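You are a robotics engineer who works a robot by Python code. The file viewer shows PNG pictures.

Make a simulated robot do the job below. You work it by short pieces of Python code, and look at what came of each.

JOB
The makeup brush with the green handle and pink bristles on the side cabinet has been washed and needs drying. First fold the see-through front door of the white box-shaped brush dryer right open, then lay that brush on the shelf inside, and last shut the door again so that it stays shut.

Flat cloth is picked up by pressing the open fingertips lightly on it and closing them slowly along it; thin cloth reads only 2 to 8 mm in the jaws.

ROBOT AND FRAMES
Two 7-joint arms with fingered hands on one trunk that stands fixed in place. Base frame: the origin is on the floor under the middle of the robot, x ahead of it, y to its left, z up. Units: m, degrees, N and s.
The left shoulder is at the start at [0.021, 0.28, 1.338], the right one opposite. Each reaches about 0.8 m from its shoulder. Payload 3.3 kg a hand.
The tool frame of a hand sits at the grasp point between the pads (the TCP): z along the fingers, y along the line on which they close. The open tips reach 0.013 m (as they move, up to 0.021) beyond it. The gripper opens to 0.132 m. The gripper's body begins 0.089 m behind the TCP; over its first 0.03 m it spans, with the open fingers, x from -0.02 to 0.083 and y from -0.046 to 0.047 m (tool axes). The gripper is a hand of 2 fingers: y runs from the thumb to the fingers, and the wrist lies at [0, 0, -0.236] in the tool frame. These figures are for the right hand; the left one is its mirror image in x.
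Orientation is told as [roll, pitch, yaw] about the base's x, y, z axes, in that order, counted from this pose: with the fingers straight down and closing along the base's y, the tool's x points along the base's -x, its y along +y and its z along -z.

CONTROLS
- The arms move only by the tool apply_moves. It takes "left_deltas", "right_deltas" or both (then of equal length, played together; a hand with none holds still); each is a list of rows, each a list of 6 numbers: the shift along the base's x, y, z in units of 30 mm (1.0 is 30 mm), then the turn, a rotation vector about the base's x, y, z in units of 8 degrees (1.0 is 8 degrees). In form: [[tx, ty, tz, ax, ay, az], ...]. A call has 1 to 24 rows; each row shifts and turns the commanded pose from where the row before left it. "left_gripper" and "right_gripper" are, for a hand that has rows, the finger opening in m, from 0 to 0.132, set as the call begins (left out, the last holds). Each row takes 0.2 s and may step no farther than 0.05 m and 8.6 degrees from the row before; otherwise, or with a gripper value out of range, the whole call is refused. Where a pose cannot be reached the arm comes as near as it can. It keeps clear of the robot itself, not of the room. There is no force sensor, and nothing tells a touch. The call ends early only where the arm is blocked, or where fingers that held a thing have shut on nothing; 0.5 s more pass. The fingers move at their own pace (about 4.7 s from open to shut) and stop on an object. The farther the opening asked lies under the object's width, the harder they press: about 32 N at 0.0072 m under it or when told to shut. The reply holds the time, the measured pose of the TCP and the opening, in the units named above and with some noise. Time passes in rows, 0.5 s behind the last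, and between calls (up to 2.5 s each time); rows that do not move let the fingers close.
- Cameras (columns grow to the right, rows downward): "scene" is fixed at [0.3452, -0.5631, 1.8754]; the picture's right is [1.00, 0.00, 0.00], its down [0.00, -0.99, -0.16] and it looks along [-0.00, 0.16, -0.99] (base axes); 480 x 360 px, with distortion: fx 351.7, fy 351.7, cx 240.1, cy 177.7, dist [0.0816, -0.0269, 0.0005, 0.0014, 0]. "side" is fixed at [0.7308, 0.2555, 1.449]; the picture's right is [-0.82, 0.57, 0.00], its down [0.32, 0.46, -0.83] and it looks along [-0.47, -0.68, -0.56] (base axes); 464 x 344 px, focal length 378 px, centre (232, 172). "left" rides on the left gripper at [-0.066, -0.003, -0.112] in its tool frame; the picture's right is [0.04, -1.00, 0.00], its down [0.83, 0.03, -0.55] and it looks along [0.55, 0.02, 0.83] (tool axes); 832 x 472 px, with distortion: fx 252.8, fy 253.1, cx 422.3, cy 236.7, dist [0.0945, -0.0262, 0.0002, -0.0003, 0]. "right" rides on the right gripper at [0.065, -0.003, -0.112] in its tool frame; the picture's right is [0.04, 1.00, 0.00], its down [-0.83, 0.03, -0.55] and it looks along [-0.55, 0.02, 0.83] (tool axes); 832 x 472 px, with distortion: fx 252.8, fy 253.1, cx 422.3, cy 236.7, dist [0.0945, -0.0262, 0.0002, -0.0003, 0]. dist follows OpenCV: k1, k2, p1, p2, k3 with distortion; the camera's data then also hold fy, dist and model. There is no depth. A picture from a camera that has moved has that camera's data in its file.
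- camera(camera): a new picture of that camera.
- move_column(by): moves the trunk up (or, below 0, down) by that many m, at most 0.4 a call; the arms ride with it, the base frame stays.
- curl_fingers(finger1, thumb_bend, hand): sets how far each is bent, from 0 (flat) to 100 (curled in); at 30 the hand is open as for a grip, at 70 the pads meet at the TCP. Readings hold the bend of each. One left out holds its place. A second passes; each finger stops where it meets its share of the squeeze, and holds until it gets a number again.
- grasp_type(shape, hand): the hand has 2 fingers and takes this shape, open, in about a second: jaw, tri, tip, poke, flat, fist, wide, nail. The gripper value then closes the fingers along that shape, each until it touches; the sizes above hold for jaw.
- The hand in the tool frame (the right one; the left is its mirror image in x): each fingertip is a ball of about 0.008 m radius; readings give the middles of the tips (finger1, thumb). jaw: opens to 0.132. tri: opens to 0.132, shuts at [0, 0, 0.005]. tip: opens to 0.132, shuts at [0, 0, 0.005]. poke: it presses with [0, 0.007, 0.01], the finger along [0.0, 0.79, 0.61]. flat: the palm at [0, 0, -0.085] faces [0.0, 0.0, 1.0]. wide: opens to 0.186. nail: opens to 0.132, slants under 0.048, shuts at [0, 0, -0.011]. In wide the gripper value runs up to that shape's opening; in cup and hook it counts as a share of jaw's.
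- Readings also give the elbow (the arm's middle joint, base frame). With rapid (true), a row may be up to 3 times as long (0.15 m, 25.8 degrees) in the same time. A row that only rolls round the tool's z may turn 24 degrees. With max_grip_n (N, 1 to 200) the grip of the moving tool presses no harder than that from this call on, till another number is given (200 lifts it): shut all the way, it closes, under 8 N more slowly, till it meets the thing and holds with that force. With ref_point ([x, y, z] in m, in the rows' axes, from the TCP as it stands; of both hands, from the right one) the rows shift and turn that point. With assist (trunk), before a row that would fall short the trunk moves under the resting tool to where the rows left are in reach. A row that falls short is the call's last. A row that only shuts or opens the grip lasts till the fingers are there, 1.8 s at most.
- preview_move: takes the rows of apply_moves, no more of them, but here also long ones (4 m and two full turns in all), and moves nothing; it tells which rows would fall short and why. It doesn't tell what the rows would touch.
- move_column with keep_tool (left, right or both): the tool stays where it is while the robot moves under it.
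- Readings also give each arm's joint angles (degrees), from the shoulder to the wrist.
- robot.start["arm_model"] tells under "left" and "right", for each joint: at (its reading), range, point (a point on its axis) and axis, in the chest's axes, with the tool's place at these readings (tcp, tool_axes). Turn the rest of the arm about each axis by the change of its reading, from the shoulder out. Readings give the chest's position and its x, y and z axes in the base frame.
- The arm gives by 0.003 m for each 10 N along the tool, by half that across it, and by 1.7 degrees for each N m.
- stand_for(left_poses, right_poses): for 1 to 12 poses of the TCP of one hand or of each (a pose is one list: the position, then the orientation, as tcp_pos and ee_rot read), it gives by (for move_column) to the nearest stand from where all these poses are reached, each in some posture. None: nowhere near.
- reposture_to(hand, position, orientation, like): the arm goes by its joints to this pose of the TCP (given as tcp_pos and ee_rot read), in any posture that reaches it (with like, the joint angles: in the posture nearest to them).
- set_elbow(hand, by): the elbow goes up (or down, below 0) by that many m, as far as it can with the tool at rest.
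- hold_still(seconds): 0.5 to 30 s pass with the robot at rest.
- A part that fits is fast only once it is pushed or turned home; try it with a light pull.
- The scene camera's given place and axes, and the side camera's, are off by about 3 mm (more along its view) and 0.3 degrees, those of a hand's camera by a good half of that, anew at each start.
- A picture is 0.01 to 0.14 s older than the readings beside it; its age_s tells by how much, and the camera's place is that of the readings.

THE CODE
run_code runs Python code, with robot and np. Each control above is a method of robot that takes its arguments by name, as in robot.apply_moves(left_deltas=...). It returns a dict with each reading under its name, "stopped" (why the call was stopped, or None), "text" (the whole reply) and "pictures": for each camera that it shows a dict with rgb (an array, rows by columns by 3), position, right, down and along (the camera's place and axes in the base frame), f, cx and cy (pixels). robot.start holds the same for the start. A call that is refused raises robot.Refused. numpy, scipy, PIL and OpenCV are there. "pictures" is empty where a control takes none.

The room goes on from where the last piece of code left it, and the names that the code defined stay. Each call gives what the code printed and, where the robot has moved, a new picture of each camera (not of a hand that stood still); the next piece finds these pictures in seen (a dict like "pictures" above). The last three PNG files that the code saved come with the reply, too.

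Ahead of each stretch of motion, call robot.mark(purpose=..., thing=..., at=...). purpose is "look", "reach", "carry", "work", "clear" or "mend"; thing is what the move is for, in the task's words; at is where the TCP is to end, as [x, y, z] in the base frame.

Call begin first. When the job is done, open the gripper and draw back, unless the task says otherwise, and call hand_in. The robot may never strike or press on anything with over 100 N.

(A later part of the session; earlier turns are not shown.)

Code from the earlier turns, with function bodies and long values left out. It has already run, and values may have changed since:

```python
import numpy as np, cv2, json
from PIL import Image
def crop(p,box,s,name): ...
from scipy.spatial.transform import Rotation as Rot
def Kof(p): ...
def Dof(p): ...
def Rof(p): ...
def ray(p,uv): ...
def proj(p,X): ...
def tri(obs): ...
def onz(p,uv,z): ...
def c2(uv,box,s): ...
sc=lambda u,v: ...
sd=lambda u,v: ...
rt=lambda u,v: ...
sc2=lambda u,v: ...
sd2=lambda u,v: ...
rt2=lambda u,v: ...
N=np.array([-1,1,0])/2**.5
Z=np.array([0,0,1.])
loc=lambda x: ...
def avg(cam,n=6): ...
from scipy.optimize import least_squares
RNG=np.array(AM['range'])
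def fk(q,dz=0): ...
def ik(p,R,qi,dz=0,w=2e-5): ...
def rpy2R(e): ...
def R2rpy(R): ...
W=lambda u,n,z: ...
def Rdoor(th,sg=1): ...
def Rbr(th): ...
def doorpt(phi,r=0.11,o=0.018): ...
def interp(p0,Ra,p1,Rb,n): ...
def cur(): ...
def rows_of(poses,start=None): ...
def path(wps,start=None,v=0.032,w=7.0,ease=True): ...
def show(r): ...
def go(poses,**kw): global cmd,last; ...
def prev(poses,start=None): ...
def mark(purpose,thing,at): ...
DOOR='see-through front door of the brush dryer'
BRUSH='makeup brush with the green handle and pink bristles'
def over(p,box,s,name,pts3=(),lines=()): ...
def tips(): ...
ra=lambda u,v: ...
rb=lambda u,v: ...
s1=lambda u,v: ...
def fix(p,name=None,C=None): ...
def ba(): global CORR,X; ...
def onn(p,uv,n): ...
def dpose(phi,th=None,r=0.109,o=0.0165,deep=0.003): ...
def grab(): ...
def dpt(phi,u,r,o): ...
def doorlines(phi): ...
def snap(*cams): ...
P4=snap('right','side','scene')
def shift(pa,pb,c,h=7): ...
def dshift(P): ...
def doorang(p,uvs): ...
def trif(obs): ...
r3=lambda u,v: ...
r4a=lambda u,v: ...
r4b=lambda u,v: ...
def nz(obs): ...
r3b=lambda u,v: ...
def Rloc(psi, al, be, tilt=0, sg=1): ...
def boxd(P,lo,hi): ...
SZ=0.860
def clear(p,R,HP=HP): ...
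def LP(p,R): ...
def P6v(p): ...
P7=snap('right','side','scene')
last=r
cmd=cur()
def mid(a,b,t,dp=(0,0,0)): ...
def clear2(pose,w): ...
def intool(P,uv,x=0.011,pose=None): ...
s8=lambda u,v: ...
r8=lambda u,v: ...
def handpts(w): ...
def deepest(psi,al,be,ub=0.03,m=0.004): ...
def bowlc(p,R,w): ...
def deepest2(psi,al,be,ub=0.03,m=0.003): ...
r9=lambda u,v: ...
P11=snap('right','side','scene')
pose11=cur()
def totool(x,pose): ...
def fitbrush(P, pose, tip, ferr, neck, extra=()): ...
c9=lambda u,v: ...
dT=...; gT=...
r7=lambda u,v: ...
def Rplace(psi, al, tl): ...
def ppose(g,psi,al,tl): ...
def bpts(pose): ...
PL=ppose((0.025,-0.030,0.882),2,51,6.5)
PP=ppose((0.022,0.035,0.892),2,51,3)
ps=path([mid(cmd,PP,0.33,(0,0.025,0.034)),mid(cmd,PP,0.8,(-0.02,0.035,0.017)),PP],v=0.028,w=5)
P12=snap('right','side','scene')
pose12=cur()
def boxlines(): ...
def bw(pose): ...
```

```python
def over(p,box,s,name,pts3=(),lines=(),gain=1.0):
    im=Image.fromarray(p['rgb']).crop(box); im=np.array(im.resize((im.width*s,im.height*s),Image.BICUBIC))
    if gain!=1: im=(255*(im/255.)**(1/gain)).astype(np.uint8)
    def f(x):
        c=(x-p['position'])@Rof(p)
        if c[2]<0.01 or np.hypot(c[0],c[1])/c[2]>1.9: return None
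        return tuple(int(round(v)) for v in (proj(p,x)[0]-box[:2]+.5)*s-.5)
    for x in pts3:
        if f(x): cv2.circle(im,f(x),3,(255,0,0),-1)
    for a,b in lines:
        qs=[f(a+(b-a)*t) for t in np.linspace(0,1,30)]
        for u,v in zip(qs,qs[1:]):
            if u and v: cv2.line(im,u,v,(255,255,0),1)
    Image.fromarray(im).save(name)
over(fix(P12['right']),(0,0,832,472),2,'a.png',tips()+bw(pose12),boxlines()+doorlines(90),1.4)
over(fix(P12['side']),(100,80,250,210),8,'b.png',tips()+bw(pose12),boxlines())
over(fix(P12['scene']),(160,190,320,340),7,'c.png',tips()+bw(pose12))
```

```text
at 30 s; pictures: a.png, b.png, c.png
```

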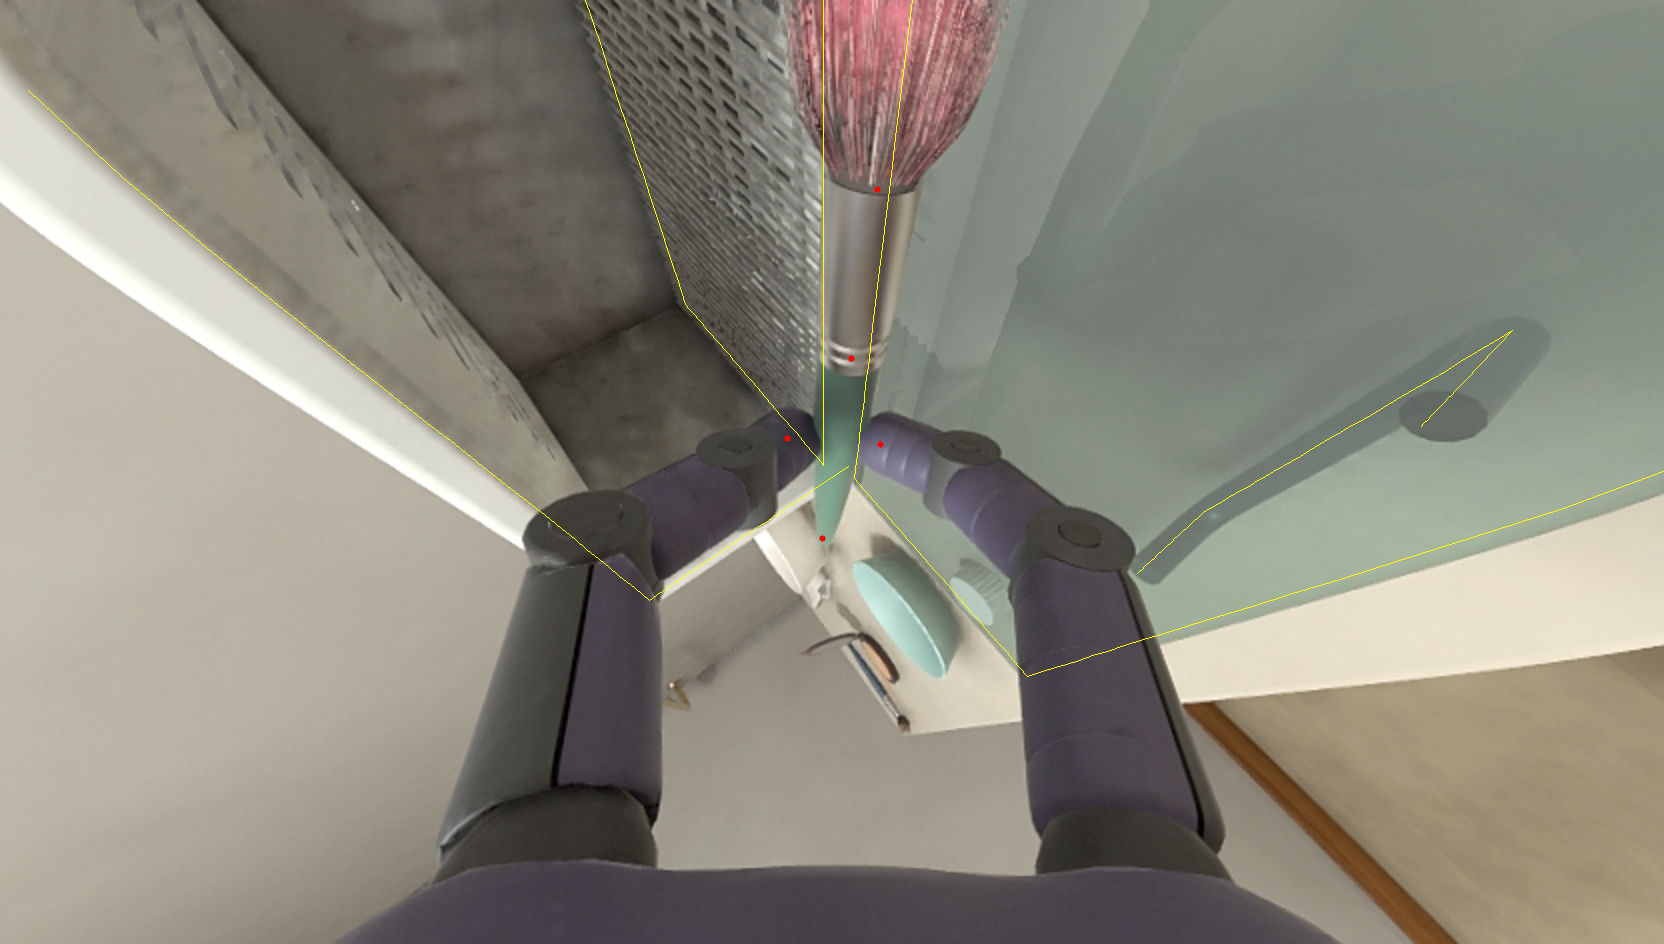

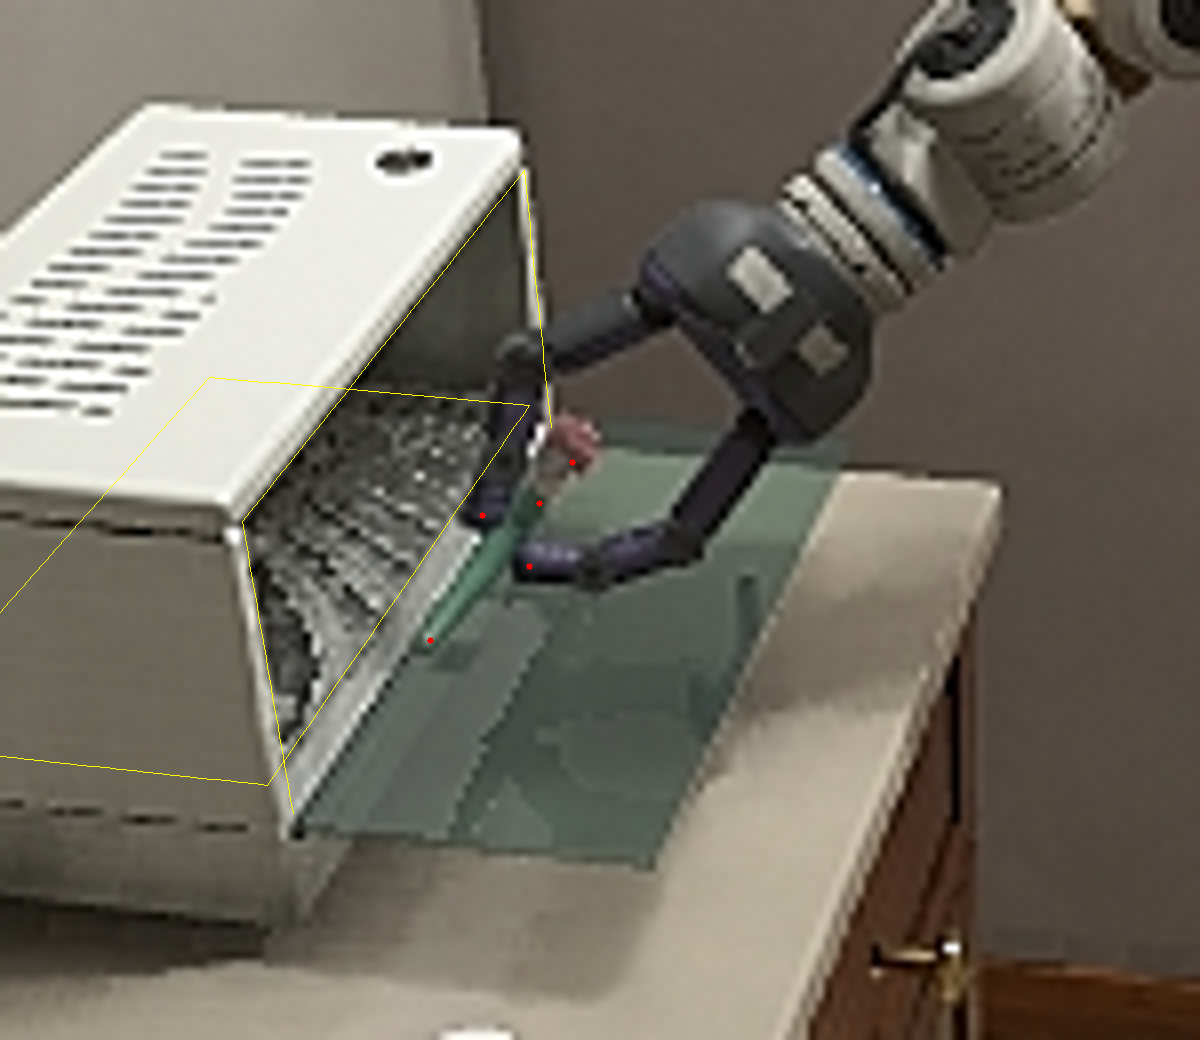

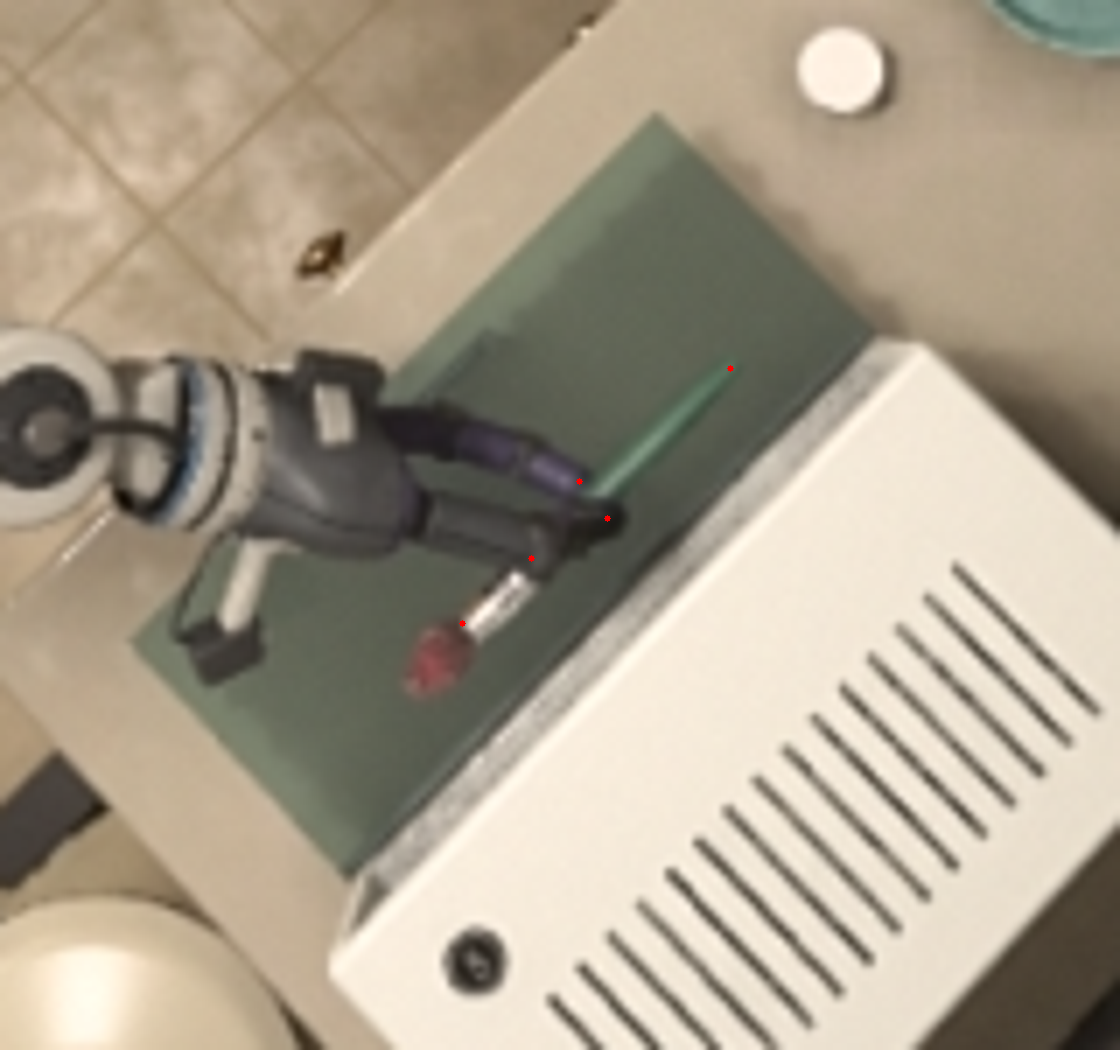

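```python
ins=[ppose((0.025,n,z),1.5,51,t) for n,z,t in [(0.027,0.8905,3),(0.014,0.888,3),(0.0,0.886,3),(-0.012,0.885,3.5),(-0.022,0.884,5),(-0.028,0.883,7),(-0.031,0.882,8.5)]]
for p in ins: print(clear2(p,0.012)[:5],bpts(p)[1])
r=go(ins)
P13=snap('right','side','scene'); pose13=cur()
print([loc(t) for t in tips()],bpts(pose13))
dshift(P13)
over(fix(P13['right']),(0,0,832,472),2,'a.png',tips()+bw(pose13),boxlines(),1.6)
over(fix(P13['side']),(100,80,250,210),8,'b.png',tips()+bw(pose13),gain=1.3)
over(fix(P13['scene']),(160,190,320,340),7,'c.png',tips()+bw(pose13))
```

```text
[0.0263 0.1083 0.0749 0.0423 0.0151] [-0.0599  0.0292  0.8861]
[0.0154 0.1065 0.0635 0.0298 0.0126] [-0.0599  0.0162  0.8836]
[0.0071 0.1061 0.0518 0.0167 0.0106] [-0.0599  0.0022  0.8816]
[0.0041 0.1061 0.0423 0.0078 0.0095] [-0.0598 -0.0098  0.8798]
[0.0026 0.1058 0.0344 0.004  0.0083] [-0.0596 -0.0198  0.8766]
[0.003  0.1054 0.0294 0.0018 0.0069] [-0.0593 -0.0258  0.8726]
[0.0042 0.1051 0.0268 0.0003 0.0057] [-0.059  -0.0288  0.8694]
stopped None t 32.0 loc [ 0.0205 -0.025   0.885 ] rot [-57.2, -22.4, 69.4] w 0.0096
  err [-0.0017  0.0024  0.001 ] [-0.15  0.05  0.06] q [50.7, 98.6, -99.2, 87.4, 20.1, 5.1, -58.1] tips [[-0.0003, 0.0097, 0.0039], [0.0001, -0.014, 0.0045]] [69.0, 67.0] elbow [0.0109, -0.573, 1.1866]
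[array([ 0.0235, -0.0214,  0.8756]), array([ 0.0219, -0.0368,  0.8936])] [[-0.0756 -0.0261  0.8685]
 [-0.0608 -0.0265  0.8707]
 [ 0.0233 -0.0286  0.883 ]
 [ 0.0994 -0.0304  0.8942]]
(228, 327) [-0.5  0. ] 0.98 [-0.0008  0.0008  0.    ]
(339, 287) [-0.75 -0.75] 1.0 [-0.      0.0024  0.    ]
(298, 273) [-0.625 -0.375] 0.98 [-0.0004  0.0017  0.    ]
(293, 240) [-1.25 -0.75] 0.91 [-0.0009  0.0035  0.    ]
(150, 100) (array([ 0.25 , -0.125]), 0.98)
(70, 137) (array([0.875, 0.   ]), 0.98)
(118, 93) (array([0.25, 0.  ]), 1.0)
(127, 143) (array([1.25, 0.  ]), 0.85)
at 32 s; pictures: scene, right, side, a.png, b.png, c.png
```

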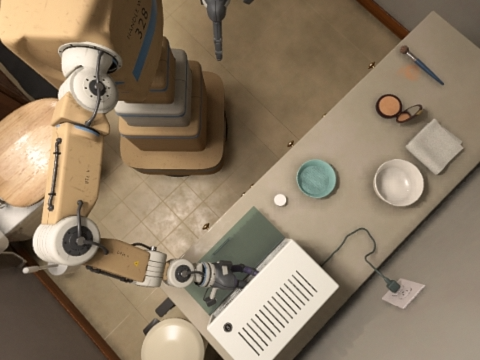

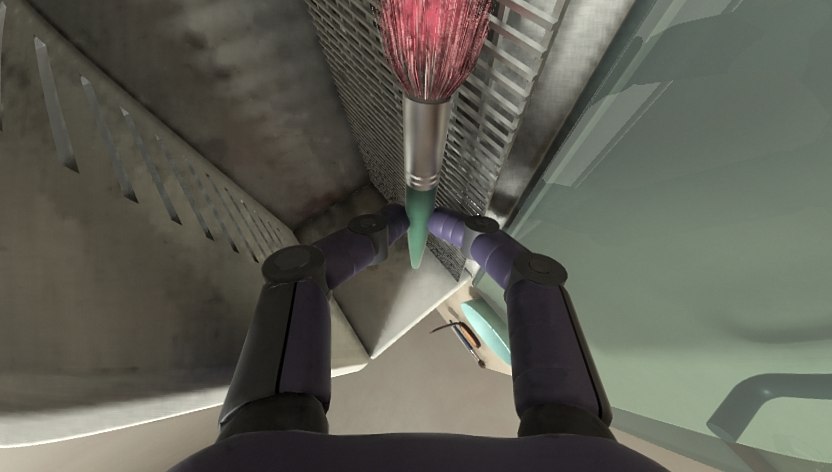

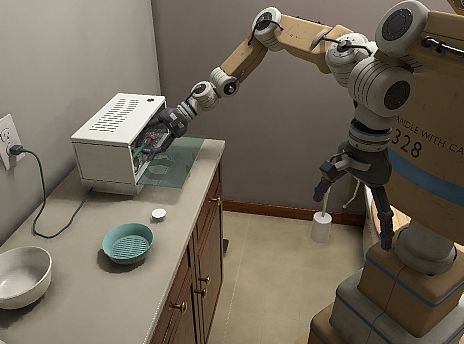

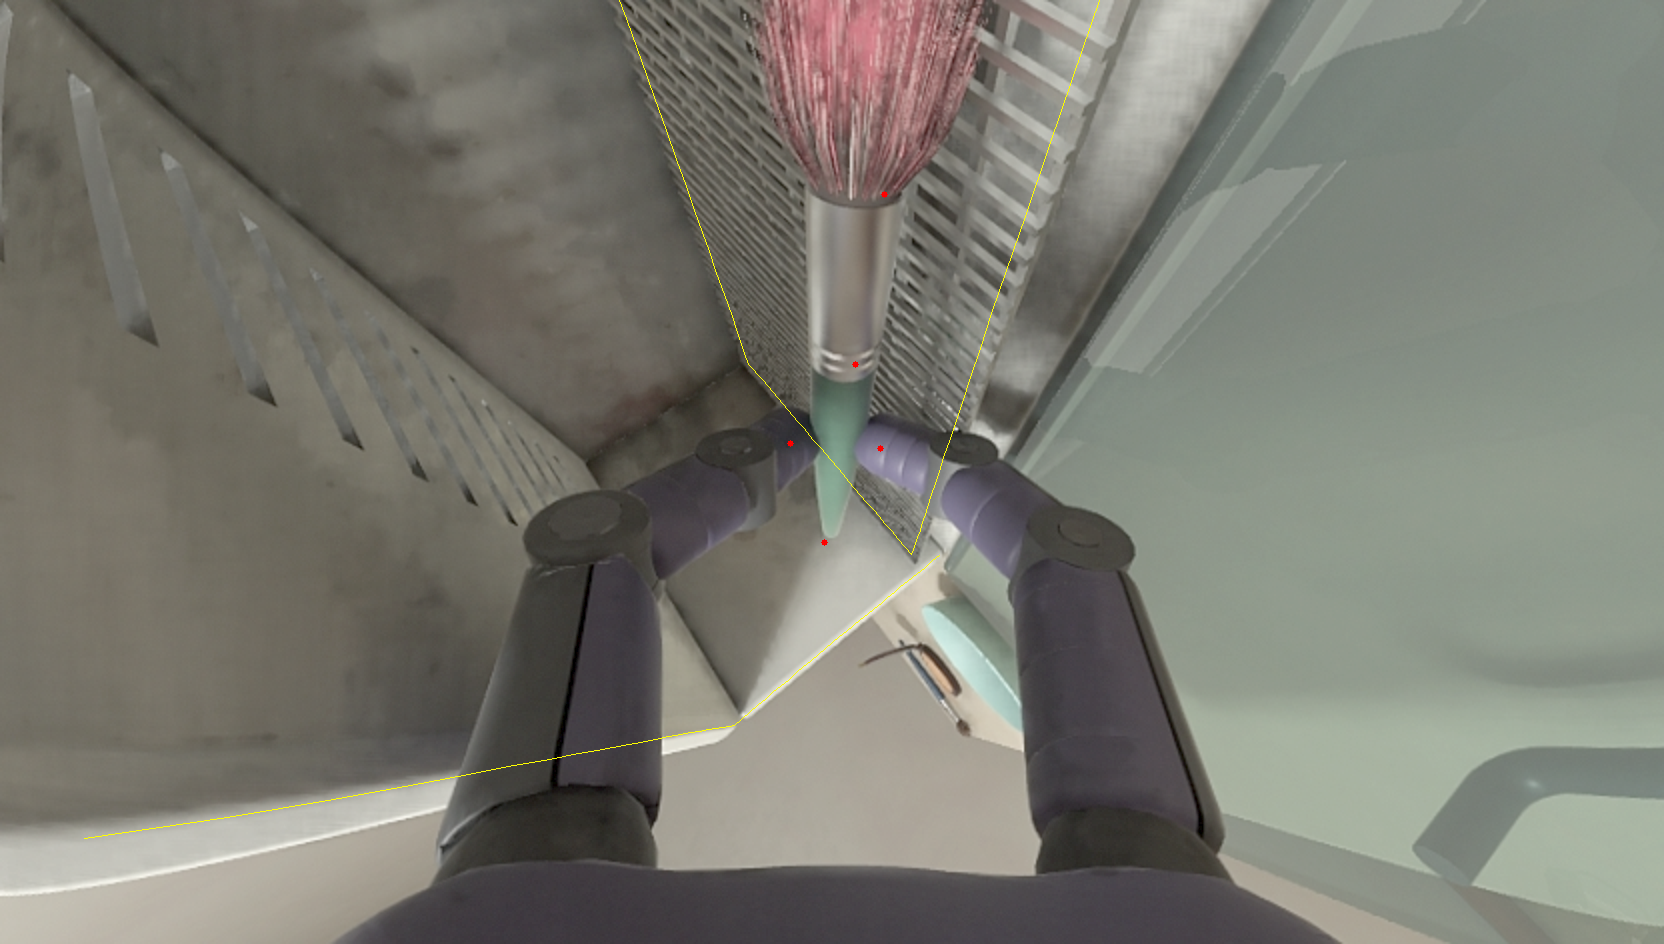

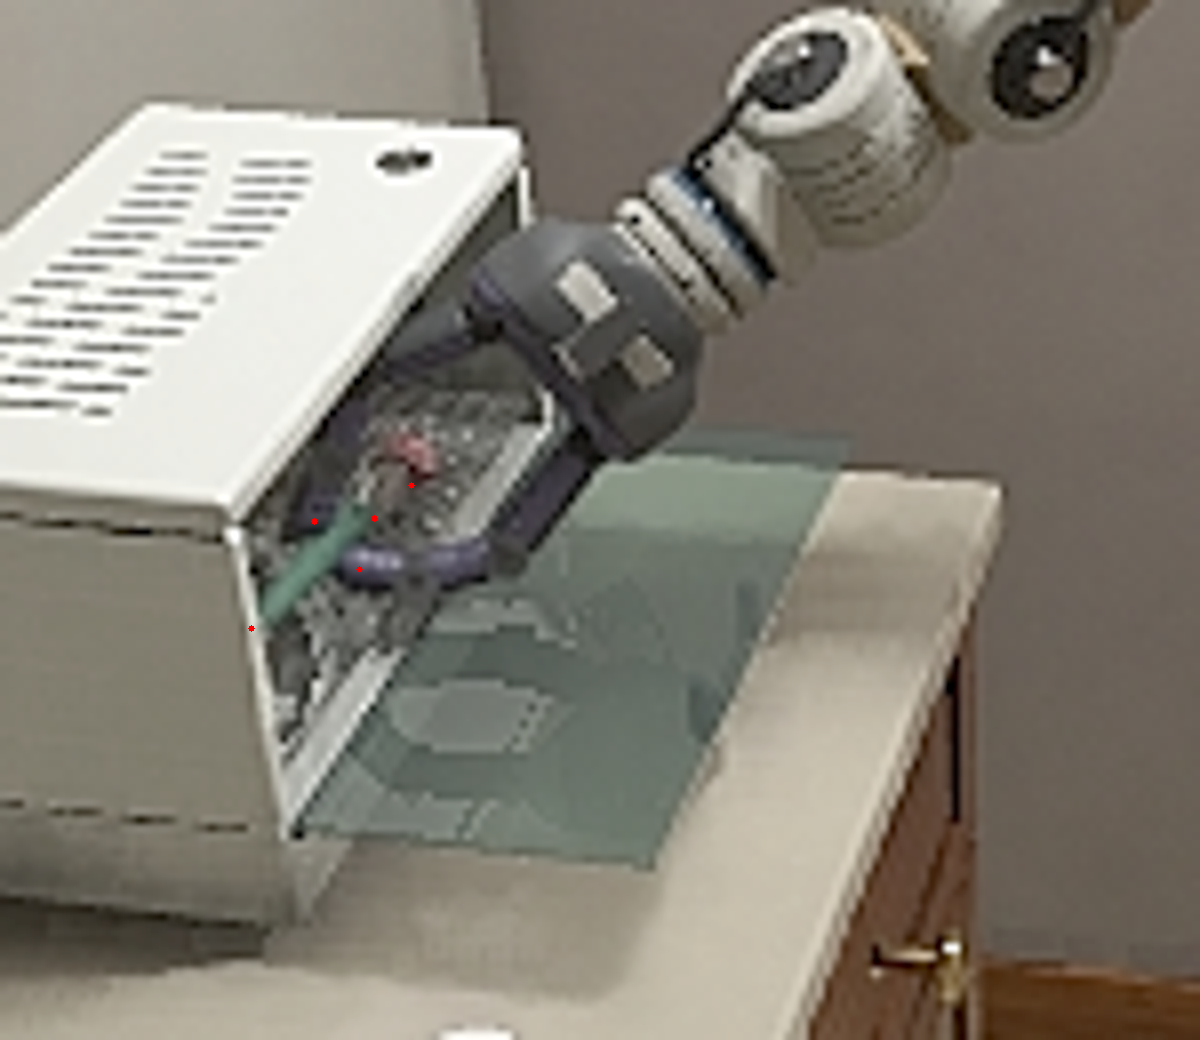

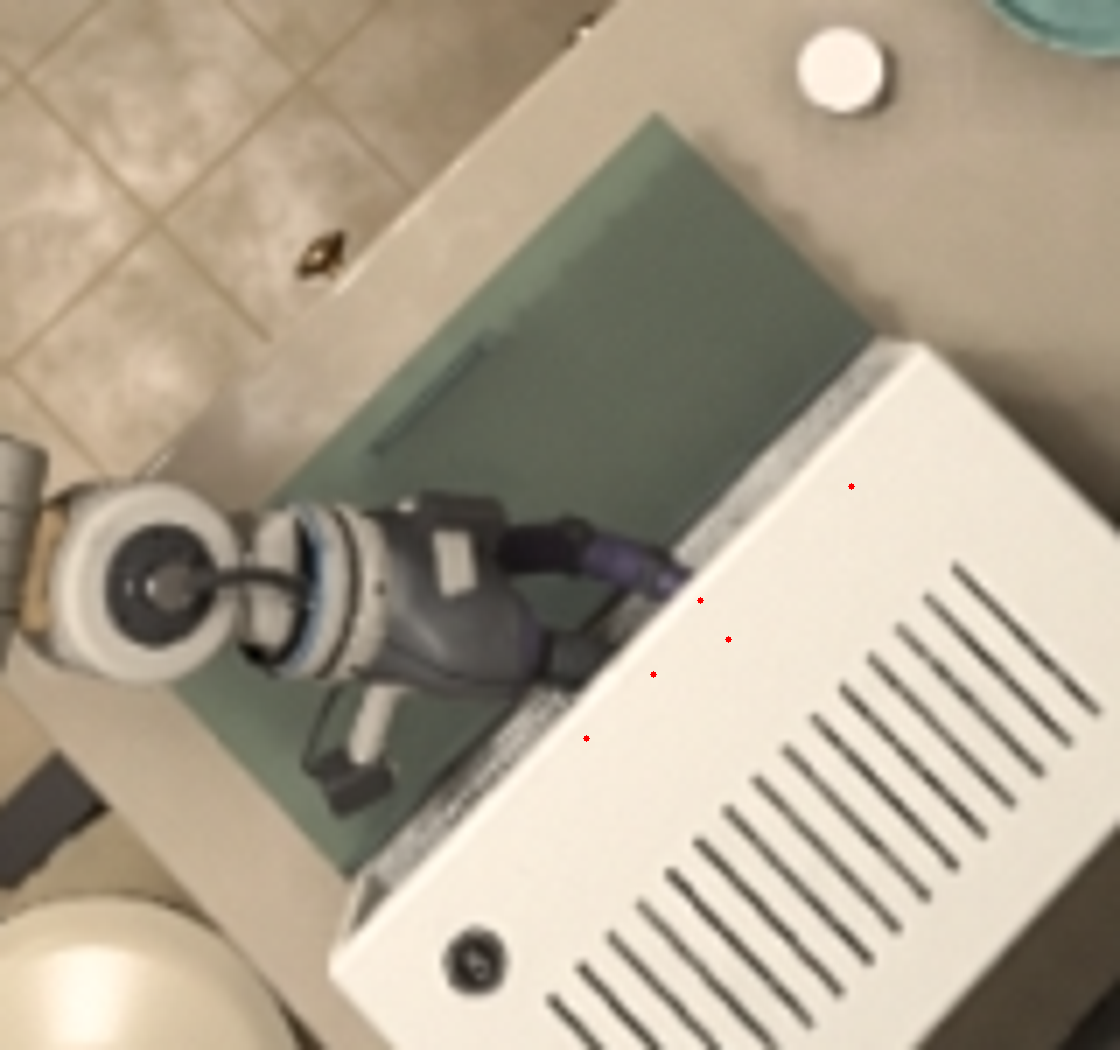

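```python
mark('clear',BRUSH,PP[0])
r=go([cmd]*2,right_gripper=0.018)
P14=snap('right','side','scene'); pose14=cur()
print([loc(t) for t in tips()])
over(fix(P14['right']),(0,0,832,472),2,'a.png',tips(),boxlines(),1.6)
over(fix(P14['side']),(100,80,250,210),8,'b.png',tips(),gain=1.3)
```

```text
stopped None t 33.5 loc [ 0.0221 -0.0274  0.8841] rot [-57.3, -22.4, 69.4] w 0.0171
  err [-0.0001 -0.      0.0001] [-0.18 -0.04  0.03] q [50.8, 98.6, -99.1, 87.2, 20.0, 5.1, -58.0] tips [[0.0002, 0.0122, 0.0033], [0.0003, -0.0177, 0.0045]] [69.0, 65.0] elbow [0.0109, -0.573, 1.1866]
[array([ 0.0246, -0.0222,  0.8729]), array([ 0.0231, -0.0417,  0.8955])]
at 33 s; pictures: scene, right, side, a.png, b.png
```

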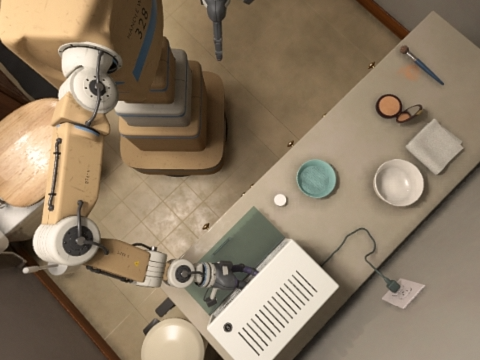

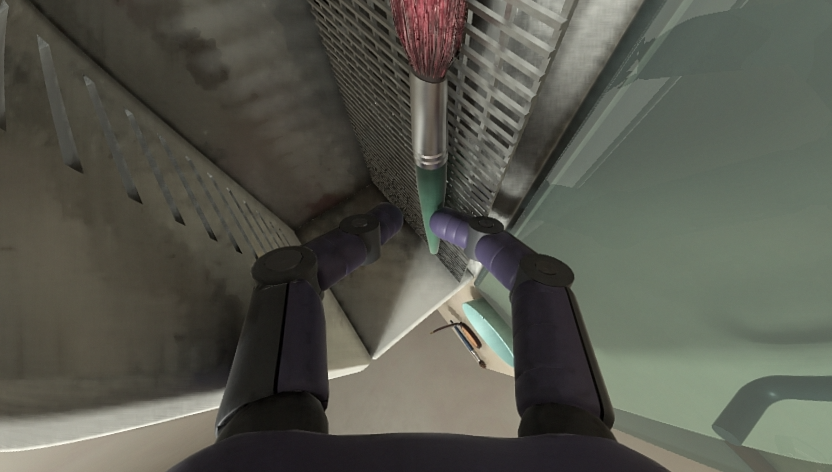

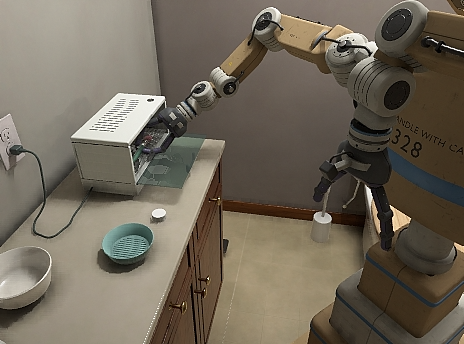

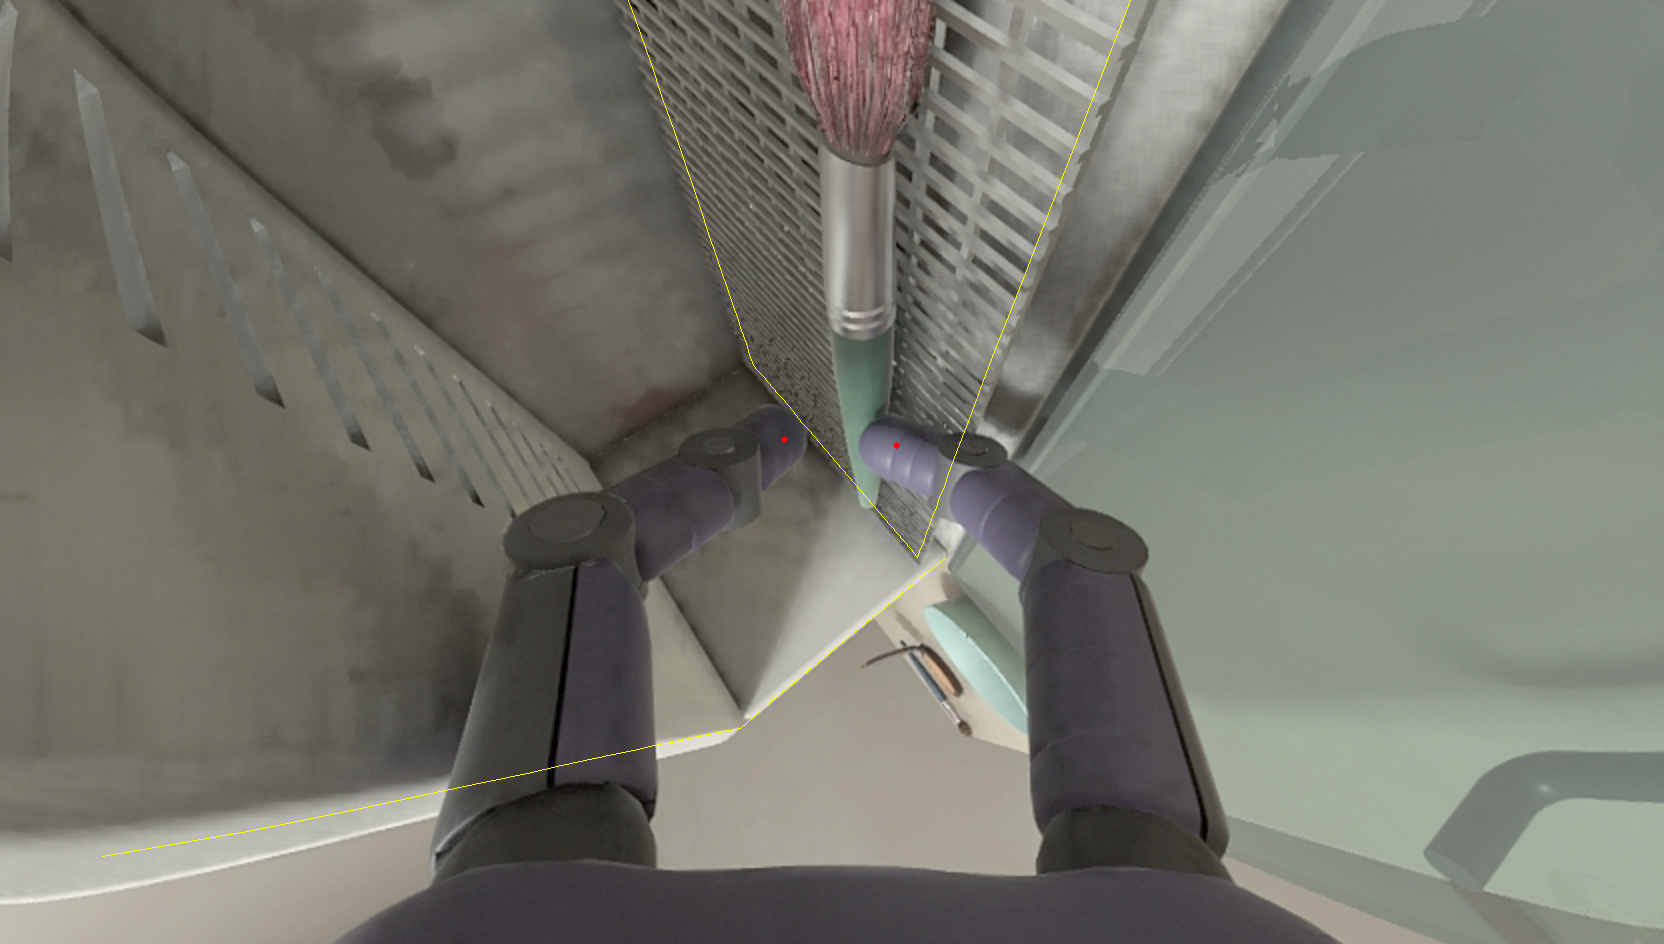

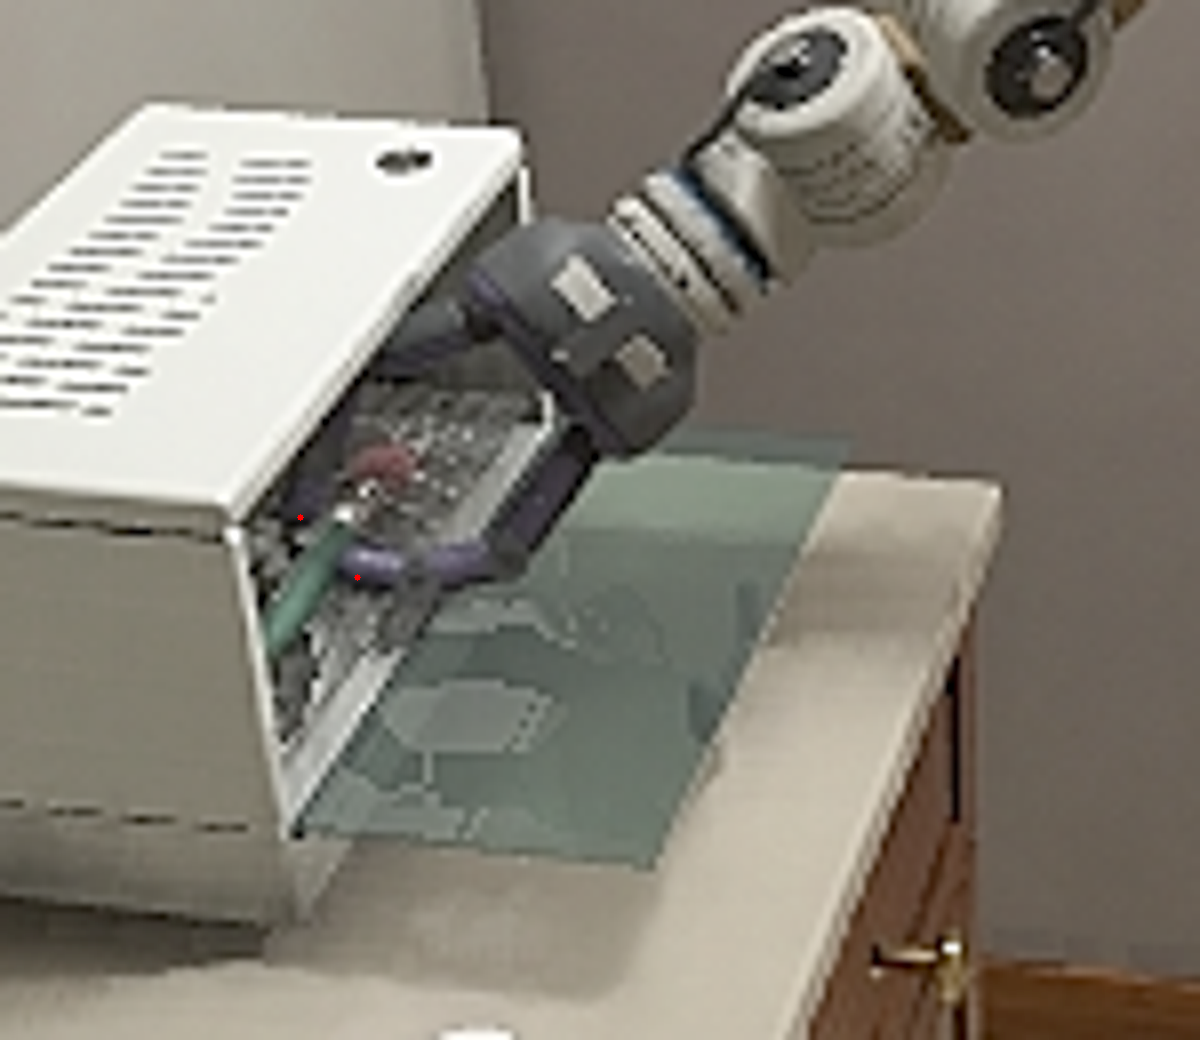

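```python
for uv in [(429,73),(431,160),(434,251)]: print(loc(onz(fix(P14['right']),uv,0.868)))
ret=[(cmd[0]+N*a+Z*b,cmd[1]) for a,b in [(0.008,0.001),(0.024,0.003),(0.046,0.008),(0.072,0.018),(0.09,0.026)]]
for p in ret: print(clear2(p,0.018)[:5])
# door handle as it lies now
r7b=lambda u,v:(P7['right'],c2((u,v),(260,140),4)); r12=lambda u,v:(P12['right'],c2((u,v),(0,0),2))
print('roots',trif([r7b(441,303),r12(1443,415)]),trif([r7b(837,318),r12(1150,577)]))
print(loc(onz(fix(P12['right']),r12(1443,415)[1],0.847)),loc(onz(fix(P12['right']),r12(1150,577)[1],0.847)))
preD=(W(0,0.156,0.838),Rdoor(9))
ps=path([mid(ret[-1],preD,0.45,(0,0.04,0.028)),mid(ret[-1],preD,0.8,(0,0.025,0.012)),preD],start=ret[-1],v=0.03,w=7.5)
print(len(ps))
for i,p in enumerate(ps): print(clear2(p,min(0.097,0.018+0.0075*(i+1))))
arc=[dpose(a) for a in (90,80,70,60,50,40,30,20,10,0)]
prev([ret[-1]]+ps[1::2]+[preD]+arc)
```

```text
[-0.0405 -0.0435  0.868 ]
[-0.0016 -0.0426  0.868 ]
[ 0.11   -0.0389  0.868 ]
[0.0049 0.1049 0.0319 0.0011 0.005 ]
[0.0074 0.1052 0.0438 0.0106 0.007 ]
[0.0156 0.1076 0.0624 0.0323 0.012 ]
[0.0382 0.1124 0.0861 0.0591 0.022 ]
[0.055  0.1187 0.103  0.077  0.03  ]
roots (array([-0.0374,  0.1089,  0.8495]), [array([-1.3, -0.9]), array([-4.6,  3.1])]) (array([0.0329, 0.1116, 0.8486]), [array([-0.6, -1.1]), array([-0.7,  1.5])])
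[-0.0371  0.1093  0.847 ] [0.0339 0.1115 0.847 ]
13
[0.0653 0.1253 0.1194 0.0858 0.0276 0.0786 0.1794 0.2519]
[0.0802 0.1391 0.1487 0.101  0.0254 0.0762 0.1769 0.2496]
[0.0944 0.1534 0.1571 0.1149 0.0263 0.0741 0.1747 0.2469]
[0.1072 0.1673 0.166  0.1269 0.028  0.0725 0.1735 0.2448]
[0.1177 0.1785 0.1724 0.1361 0.0331 0.0714 0.1726 0.2427]
[0.1256 0.1828 0.1714 0.142  0.0372 0.0708 0.1711 0.2404]
[0.1347 0.1856 0.1703 0.1452 0.0381 0.0663 0.1678 0.2371]
[0.1457 0.1868 0.17   0.1473 0.0372 0.058  0.1631 0.2329]
[0.1575 0.1857 0.17   0.1493 0.0325 0.0487 0.1572 0.2278]
[0.1686 0.1813 0.1699 0.1514 0.0222 0.0412 0.1502 0.2217]
[0.1792 0.1752 0.1693 0.1532 0.0167 0.0351 0.1455 0.217 ]
[0.1873 0.1704 0.1686 0.154  0.017  0.0307 0.144  0.2152]
[0.1917 0.1676 0.1681 0.1541 0.0171 0.0282 0.1431 0.2144]
right hand would fall short: row 4, 5, 6, 7, 8, 9, 10, 11, 13, 14, 15, 16, 17, 18 (row 4: joint 3, 5 at its end (1 is at the shoulder); short by 0.012 m and 8.0 degrees; another posture of the arm reaches the last pose; with assist the robot looks for a place from which the rows are in reach)
right fingertips at the last pose, as now bent (base frame): [[0.36, -0.656, 0.95], [0.339, -0.678, 0.949]]
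at 33 s; pictures: scene, side
```

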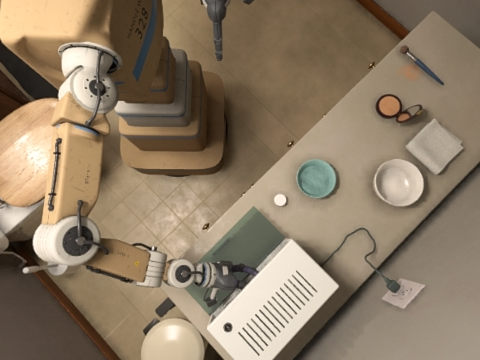

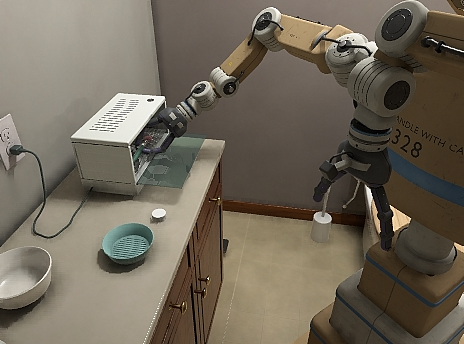

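```python
qn=np.array(last['right_joint angles']); MID=RNG.mean(1); HALF=(RNG[:,1]-RNG[:,0])/2
def ik2(p,R,qi,dz):
    def f(q):
        a,b,_=fk(q,dz); return np.r_[a-p,0.2*Rot.from_matrix(b@R.T).as_rotvec(),2e-5*(q-qi),4e-4*((q-MID)/HALF)**6]
    s=least_squares(f,np.clip(qi,RNG[:,0]+.1,RNG[:,1]-.1),bounds=(RNG[:,0],RNG[:,1]),max_nfev=60)
    return s.x,np.linalg.norm(s.fun[:6])
for sg in (1,-1):
  for dz in (-0.16,-0.02):
    print('sg',sg,'dz',dz); q=qn.copy()
    for p in ret: q,e=ik2(*p,q,-0.16)
    for d in np.linspace(-0.16,dz,5): q,e=ik2(*ret[-1],q,d)
    print('start',q.round())
    F=np.diag([sg,sg,1.]); pD=(preD[0],preD[1]@F)
    ps=path([mid(ret[-1],pD,0.45,(0,0.04,0.028)),mid(ret[-1],pD,0.8,(0,0.025,0.012)),pD],start=ret[-1],v=0.03,w=7.5)
    for i,p in enumerate(ps+[(a,b@F) for a,b in arc]):
        q,e=ik2(*p,q,dz)
        if i%2==0 or i==len(ps)+9: print(i,len(ps),q.round(),round(e,4))
F=np.diag([-1,-1,1.]); pD=(preD[0],preD[1]@F)
ps=path([mid(ret[-1],pD,0.45,(0,0.04,0.028)),mid(ret[-1],pD,0.8,(0,0.025,0.012)),pD],start=ret[-1],v=0.03,w=7.5)
prev([ret[-1]]+ps[1::2]+[pD]+[(a,b@F) for a,b in arc])
```

```text
sg 1 dz -0.16
start [  47.  111. -103.  111.   25.   -4.  -65.]
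0 13 [  48.  112. -108.  114.   31.   -6.  -64.] 0.0
2 13 [  49.  108. -125.  121.   55.  -14.  -65.] 0.0
4 13 [  54.   97. -147.  125.   84.  -18.  -68.] 0.0005
6 13 [  55.   98. -147.  129.   84.  -22.  -58.] 0.028
8 13 [  55.   96. -147.  128.   84.  -28.  -45.] 0.0553
10 13 [  56.   92. -147.  126.   84.  -38.  -30.] 0.0742
12 13 [-38.  39. -24. 115.  79. -18. -61.] 0.0
14 13 [-38.  46. -14. 117.  69. -32. -57.] 0.0
16 13 [-60.  58.  20. 132.  33. -60. -28.] 0.0001
18 13 [-58.  73.  63. 126. -76. -44.  57.] 0.0
20 13 [-66.  86.  78. 103. -84. -20.  51.] 0.0064
22 13 [-45. 113.  36.  63. -79.  14.  36.] 0.0
sg 1 dz -0.02
start [  35.   83. -118.   84.   53.   -8.  -58.]
0 13 [  31.   82. -118.   85.   58.  -11.  -57.] 0.0
2 13 [  18.   75. -115.   88.   77.  -21.  -55.] 0.0
4 13 [ -7.  68. -88.  89.  84. -21. -56.] 0.0
6 13 [-20.  58. -66.  87.  84. -17. -53.] 0.0
8 13 [-24.  44. -51.  79.  80. -13. -47.] 0.0
10 13 [-22.  32. -41.  72.  77.  -9. -39.] 0.0
12 13 [-21.  26. -34.  67.  74.  -7. -34.] 0.0
14 13 [-21.  35. -29.  76.  63. -16. -36.] 0.0
16 13 [-33.  53. -20. 104.  47. -43. -30.] 0.0
18 13 [-42.  61.  18. 111. -21. -52.  11.] 0.0
20 13 [-16.  75.  10.  95. -63. -33.  37.] 0.0
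22 13 [ 47.  66. -28.  47. -84. -29.  13.] 0.0
sg -1 dz -0.16
start [  47.  111. -103.  111.   25.   -4.  -65.]
0 16 [  46.  113. -103.  114.   25.   -7.  -69.] 0.0
2 16 [  44.  115. -105.  126.   29.  -21.  -88.] 0.0
4 16 [  45.  113. -112.  134.   40.  -33. -112.] 0.0
6 16 [  48.  105. -126.  140.   66.  -42. -146.] 0.0
8 16 [  62.   97. -147.  139.   84.  -43. -172.] 0.0126
10 16 [  11.   94. -102.  133.   84.  -41. -172.] 0.0439
12 16 [ -61.   99.  -34.  127.   84.  -47. -172.] 0.0735
14 16 [ -66.  108.  -29.  125.   78.  -58. -172.] 0.0957
16 16 [ -66.  103.  -20.  116.   68.  -57. -172.] 0.0881
18 16 [ -66.  116.  -28.  126.   78.  -67. -172.] 0.0321
20 16 [ -51.  146.  -48.  132.   37.  -57. -112.] 0.0001
22 16 [-28. 147. -44. 121.   3. -17. -98.] 0.0
24 16 [ -27.  143.  -35.   97.   -9.   21. -100.] 0.0
25 16 [ -35.  140.  -31.   80.  -10.   39. -101.] 0.0
sg -1 dz -0.02
start [  35.   83. -118.   84.   53.   -8.  -58.]
0 16 [  34.   84. -117.   88.   52.  -11.  -65.] 0.0
2 16 [  32.   85. -117.  100.   56.  -23.  -87.] 0.0
4 16 [  27.   82. -117.  107.   66.  -35. -111.] 0.0
6 16 [  20.   75. -114.  109.   81.  -43. -137.] 0.0
8 16 [ -10.   66.  -77.  106.   84.  -41. -166.] 0.0
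10 16 [  -8.   60.  -79.   94.   84.  -39. -172.] 0.0203
12 16 [  -3.   51.  -87.   72.   84.  -39. -172.] 0.0416
14 16 [   0.   26.  -93.   26.   84.  -47. -172.] 0.0329
16 16 [  22.   36. -140.   43.   76.  -83. -155.] 0.0
18 16 [  43.   55. -147.   85.   84.  -72. -172.] 0.0076
20 16 [  60.   84. -131.  110.   31.  -58. -158.] 0.0
22 16 [  76.   92. -111.  107.  -33.  -37. -133.] 0.0
24 16 [  85.   83. -104.   82.  -58.  -11. -136.] 0.0
25 16 [  88.   72. -106.   59.  -66.    3. -146.] 0.0
right hand would fall short: row 6, 7, 8, 9, 10, 11, 12, 13, 14 (row 6: joint 3, 4, 5 at its end (1 is at the shoulder); short by 0.02 m and 15.0 degrees; another posture of the arm reaches the last pose; with assist the robot looks for a place from which the rows are in reach)
right fingertips at the last pose, as now bent (base frame): [[0.344, -0.673, 0.95], [0.365, -0.652, 0.948]]
at 33 s; pictures: scene, side
```

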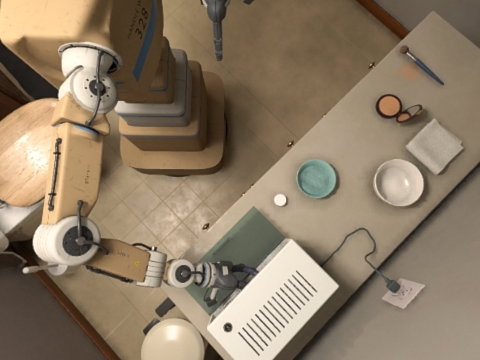

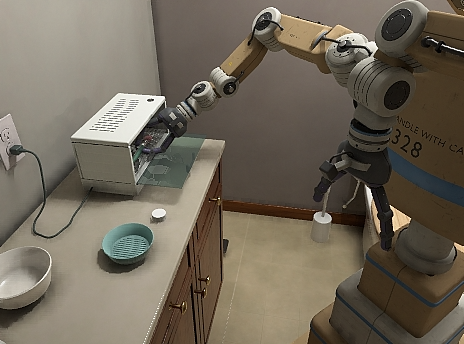

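```python
mark('clear',BRUSH,ret[-1][0])
r=go(ret)
gD=dpose(90,7)
mark('reach',DOOR,gD[0])
r=robot.move_column(by=0.145,keep_tool='right'); last=r; show(r); print(r['chest position'])
cmd=cur()
ps=path([mid(cmd,preD,0.45,(0,0.04,0.028)),mid(cmd,preD,0.8,(0,0.025,0.012)),preD],v=0.03,w=7.5)
prev(ps+arc)
P15=snap('right','side','scene'); dshift(P15)
over(fix(P15['side']),(100,80,250,210),8,'b.png',tips(),gain=1.3)
```

```text
stopped None t 35.1 loc [0.0233 0.0622 0.9103] rot [-57.2, -22.4, 69.2] w 0.017
  err [ 0.001  -0.0004  0.0003] [-0.15  0.05 -0.14] q [49.0, 112.9, -103.6, 113.0, 25.7, -4.5, -65.6] tips [[0.0005, 0.0172, 0.0051], [0.0003, -0.0172, 0.0047]] [64.0, 65.0] elbow [-0.0427, -0.5571, 1.2288]
stopped None t 37.8 loc [0.0233 0.0621 0.9098] rot [-57.3, -22.3, 69.4] w 0.017
  err [ 0.001  -0.0005 -0.0002] [-0.27 -0.    0.03] q [40.1, 82.0, -125.1, 83.7, 54.6, -10.0, -58.2] tips [[0.0005, 0.0172, 0.0051], [0.0003, -0.0172, 0.0047]] [64.0, 65.0] elbow [0.0466, -0.567, 1.2637]
[0.0041, -0.0046, 1.3227]
every row is in reach
right fingertips at the last pose, as now bent (base frame): [[0.364, -0.653, 0.95], [0.34, -0.677, 0.95]]
(228, 327) [-0.5  0. ] 0.98 [-0.0008  0.0008  0.    ]
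(339, 287) [-0.75 -0.75] 1.0 [-0.      0.0024  0.    ]
(298, 273) [-0.625 -0.375] 0.98 [-0.0004  0.0017  0.    ]
(293, 240) [-1.25 -0.75] 0.9 [-0.0009  0.0035  0.    ]
(150, 100) (array([ 0.25 , -0.125]), 0.98)
(70, 137) (array([0.875, 0.   ]), 0.98)
(118, 93) (array([0.25, 0.  ]), 1.0)
(127, 143) (array([1.25, 0.  ]), 0.85)
at 38 s; pictures: scene, right, left, side, b.png
```

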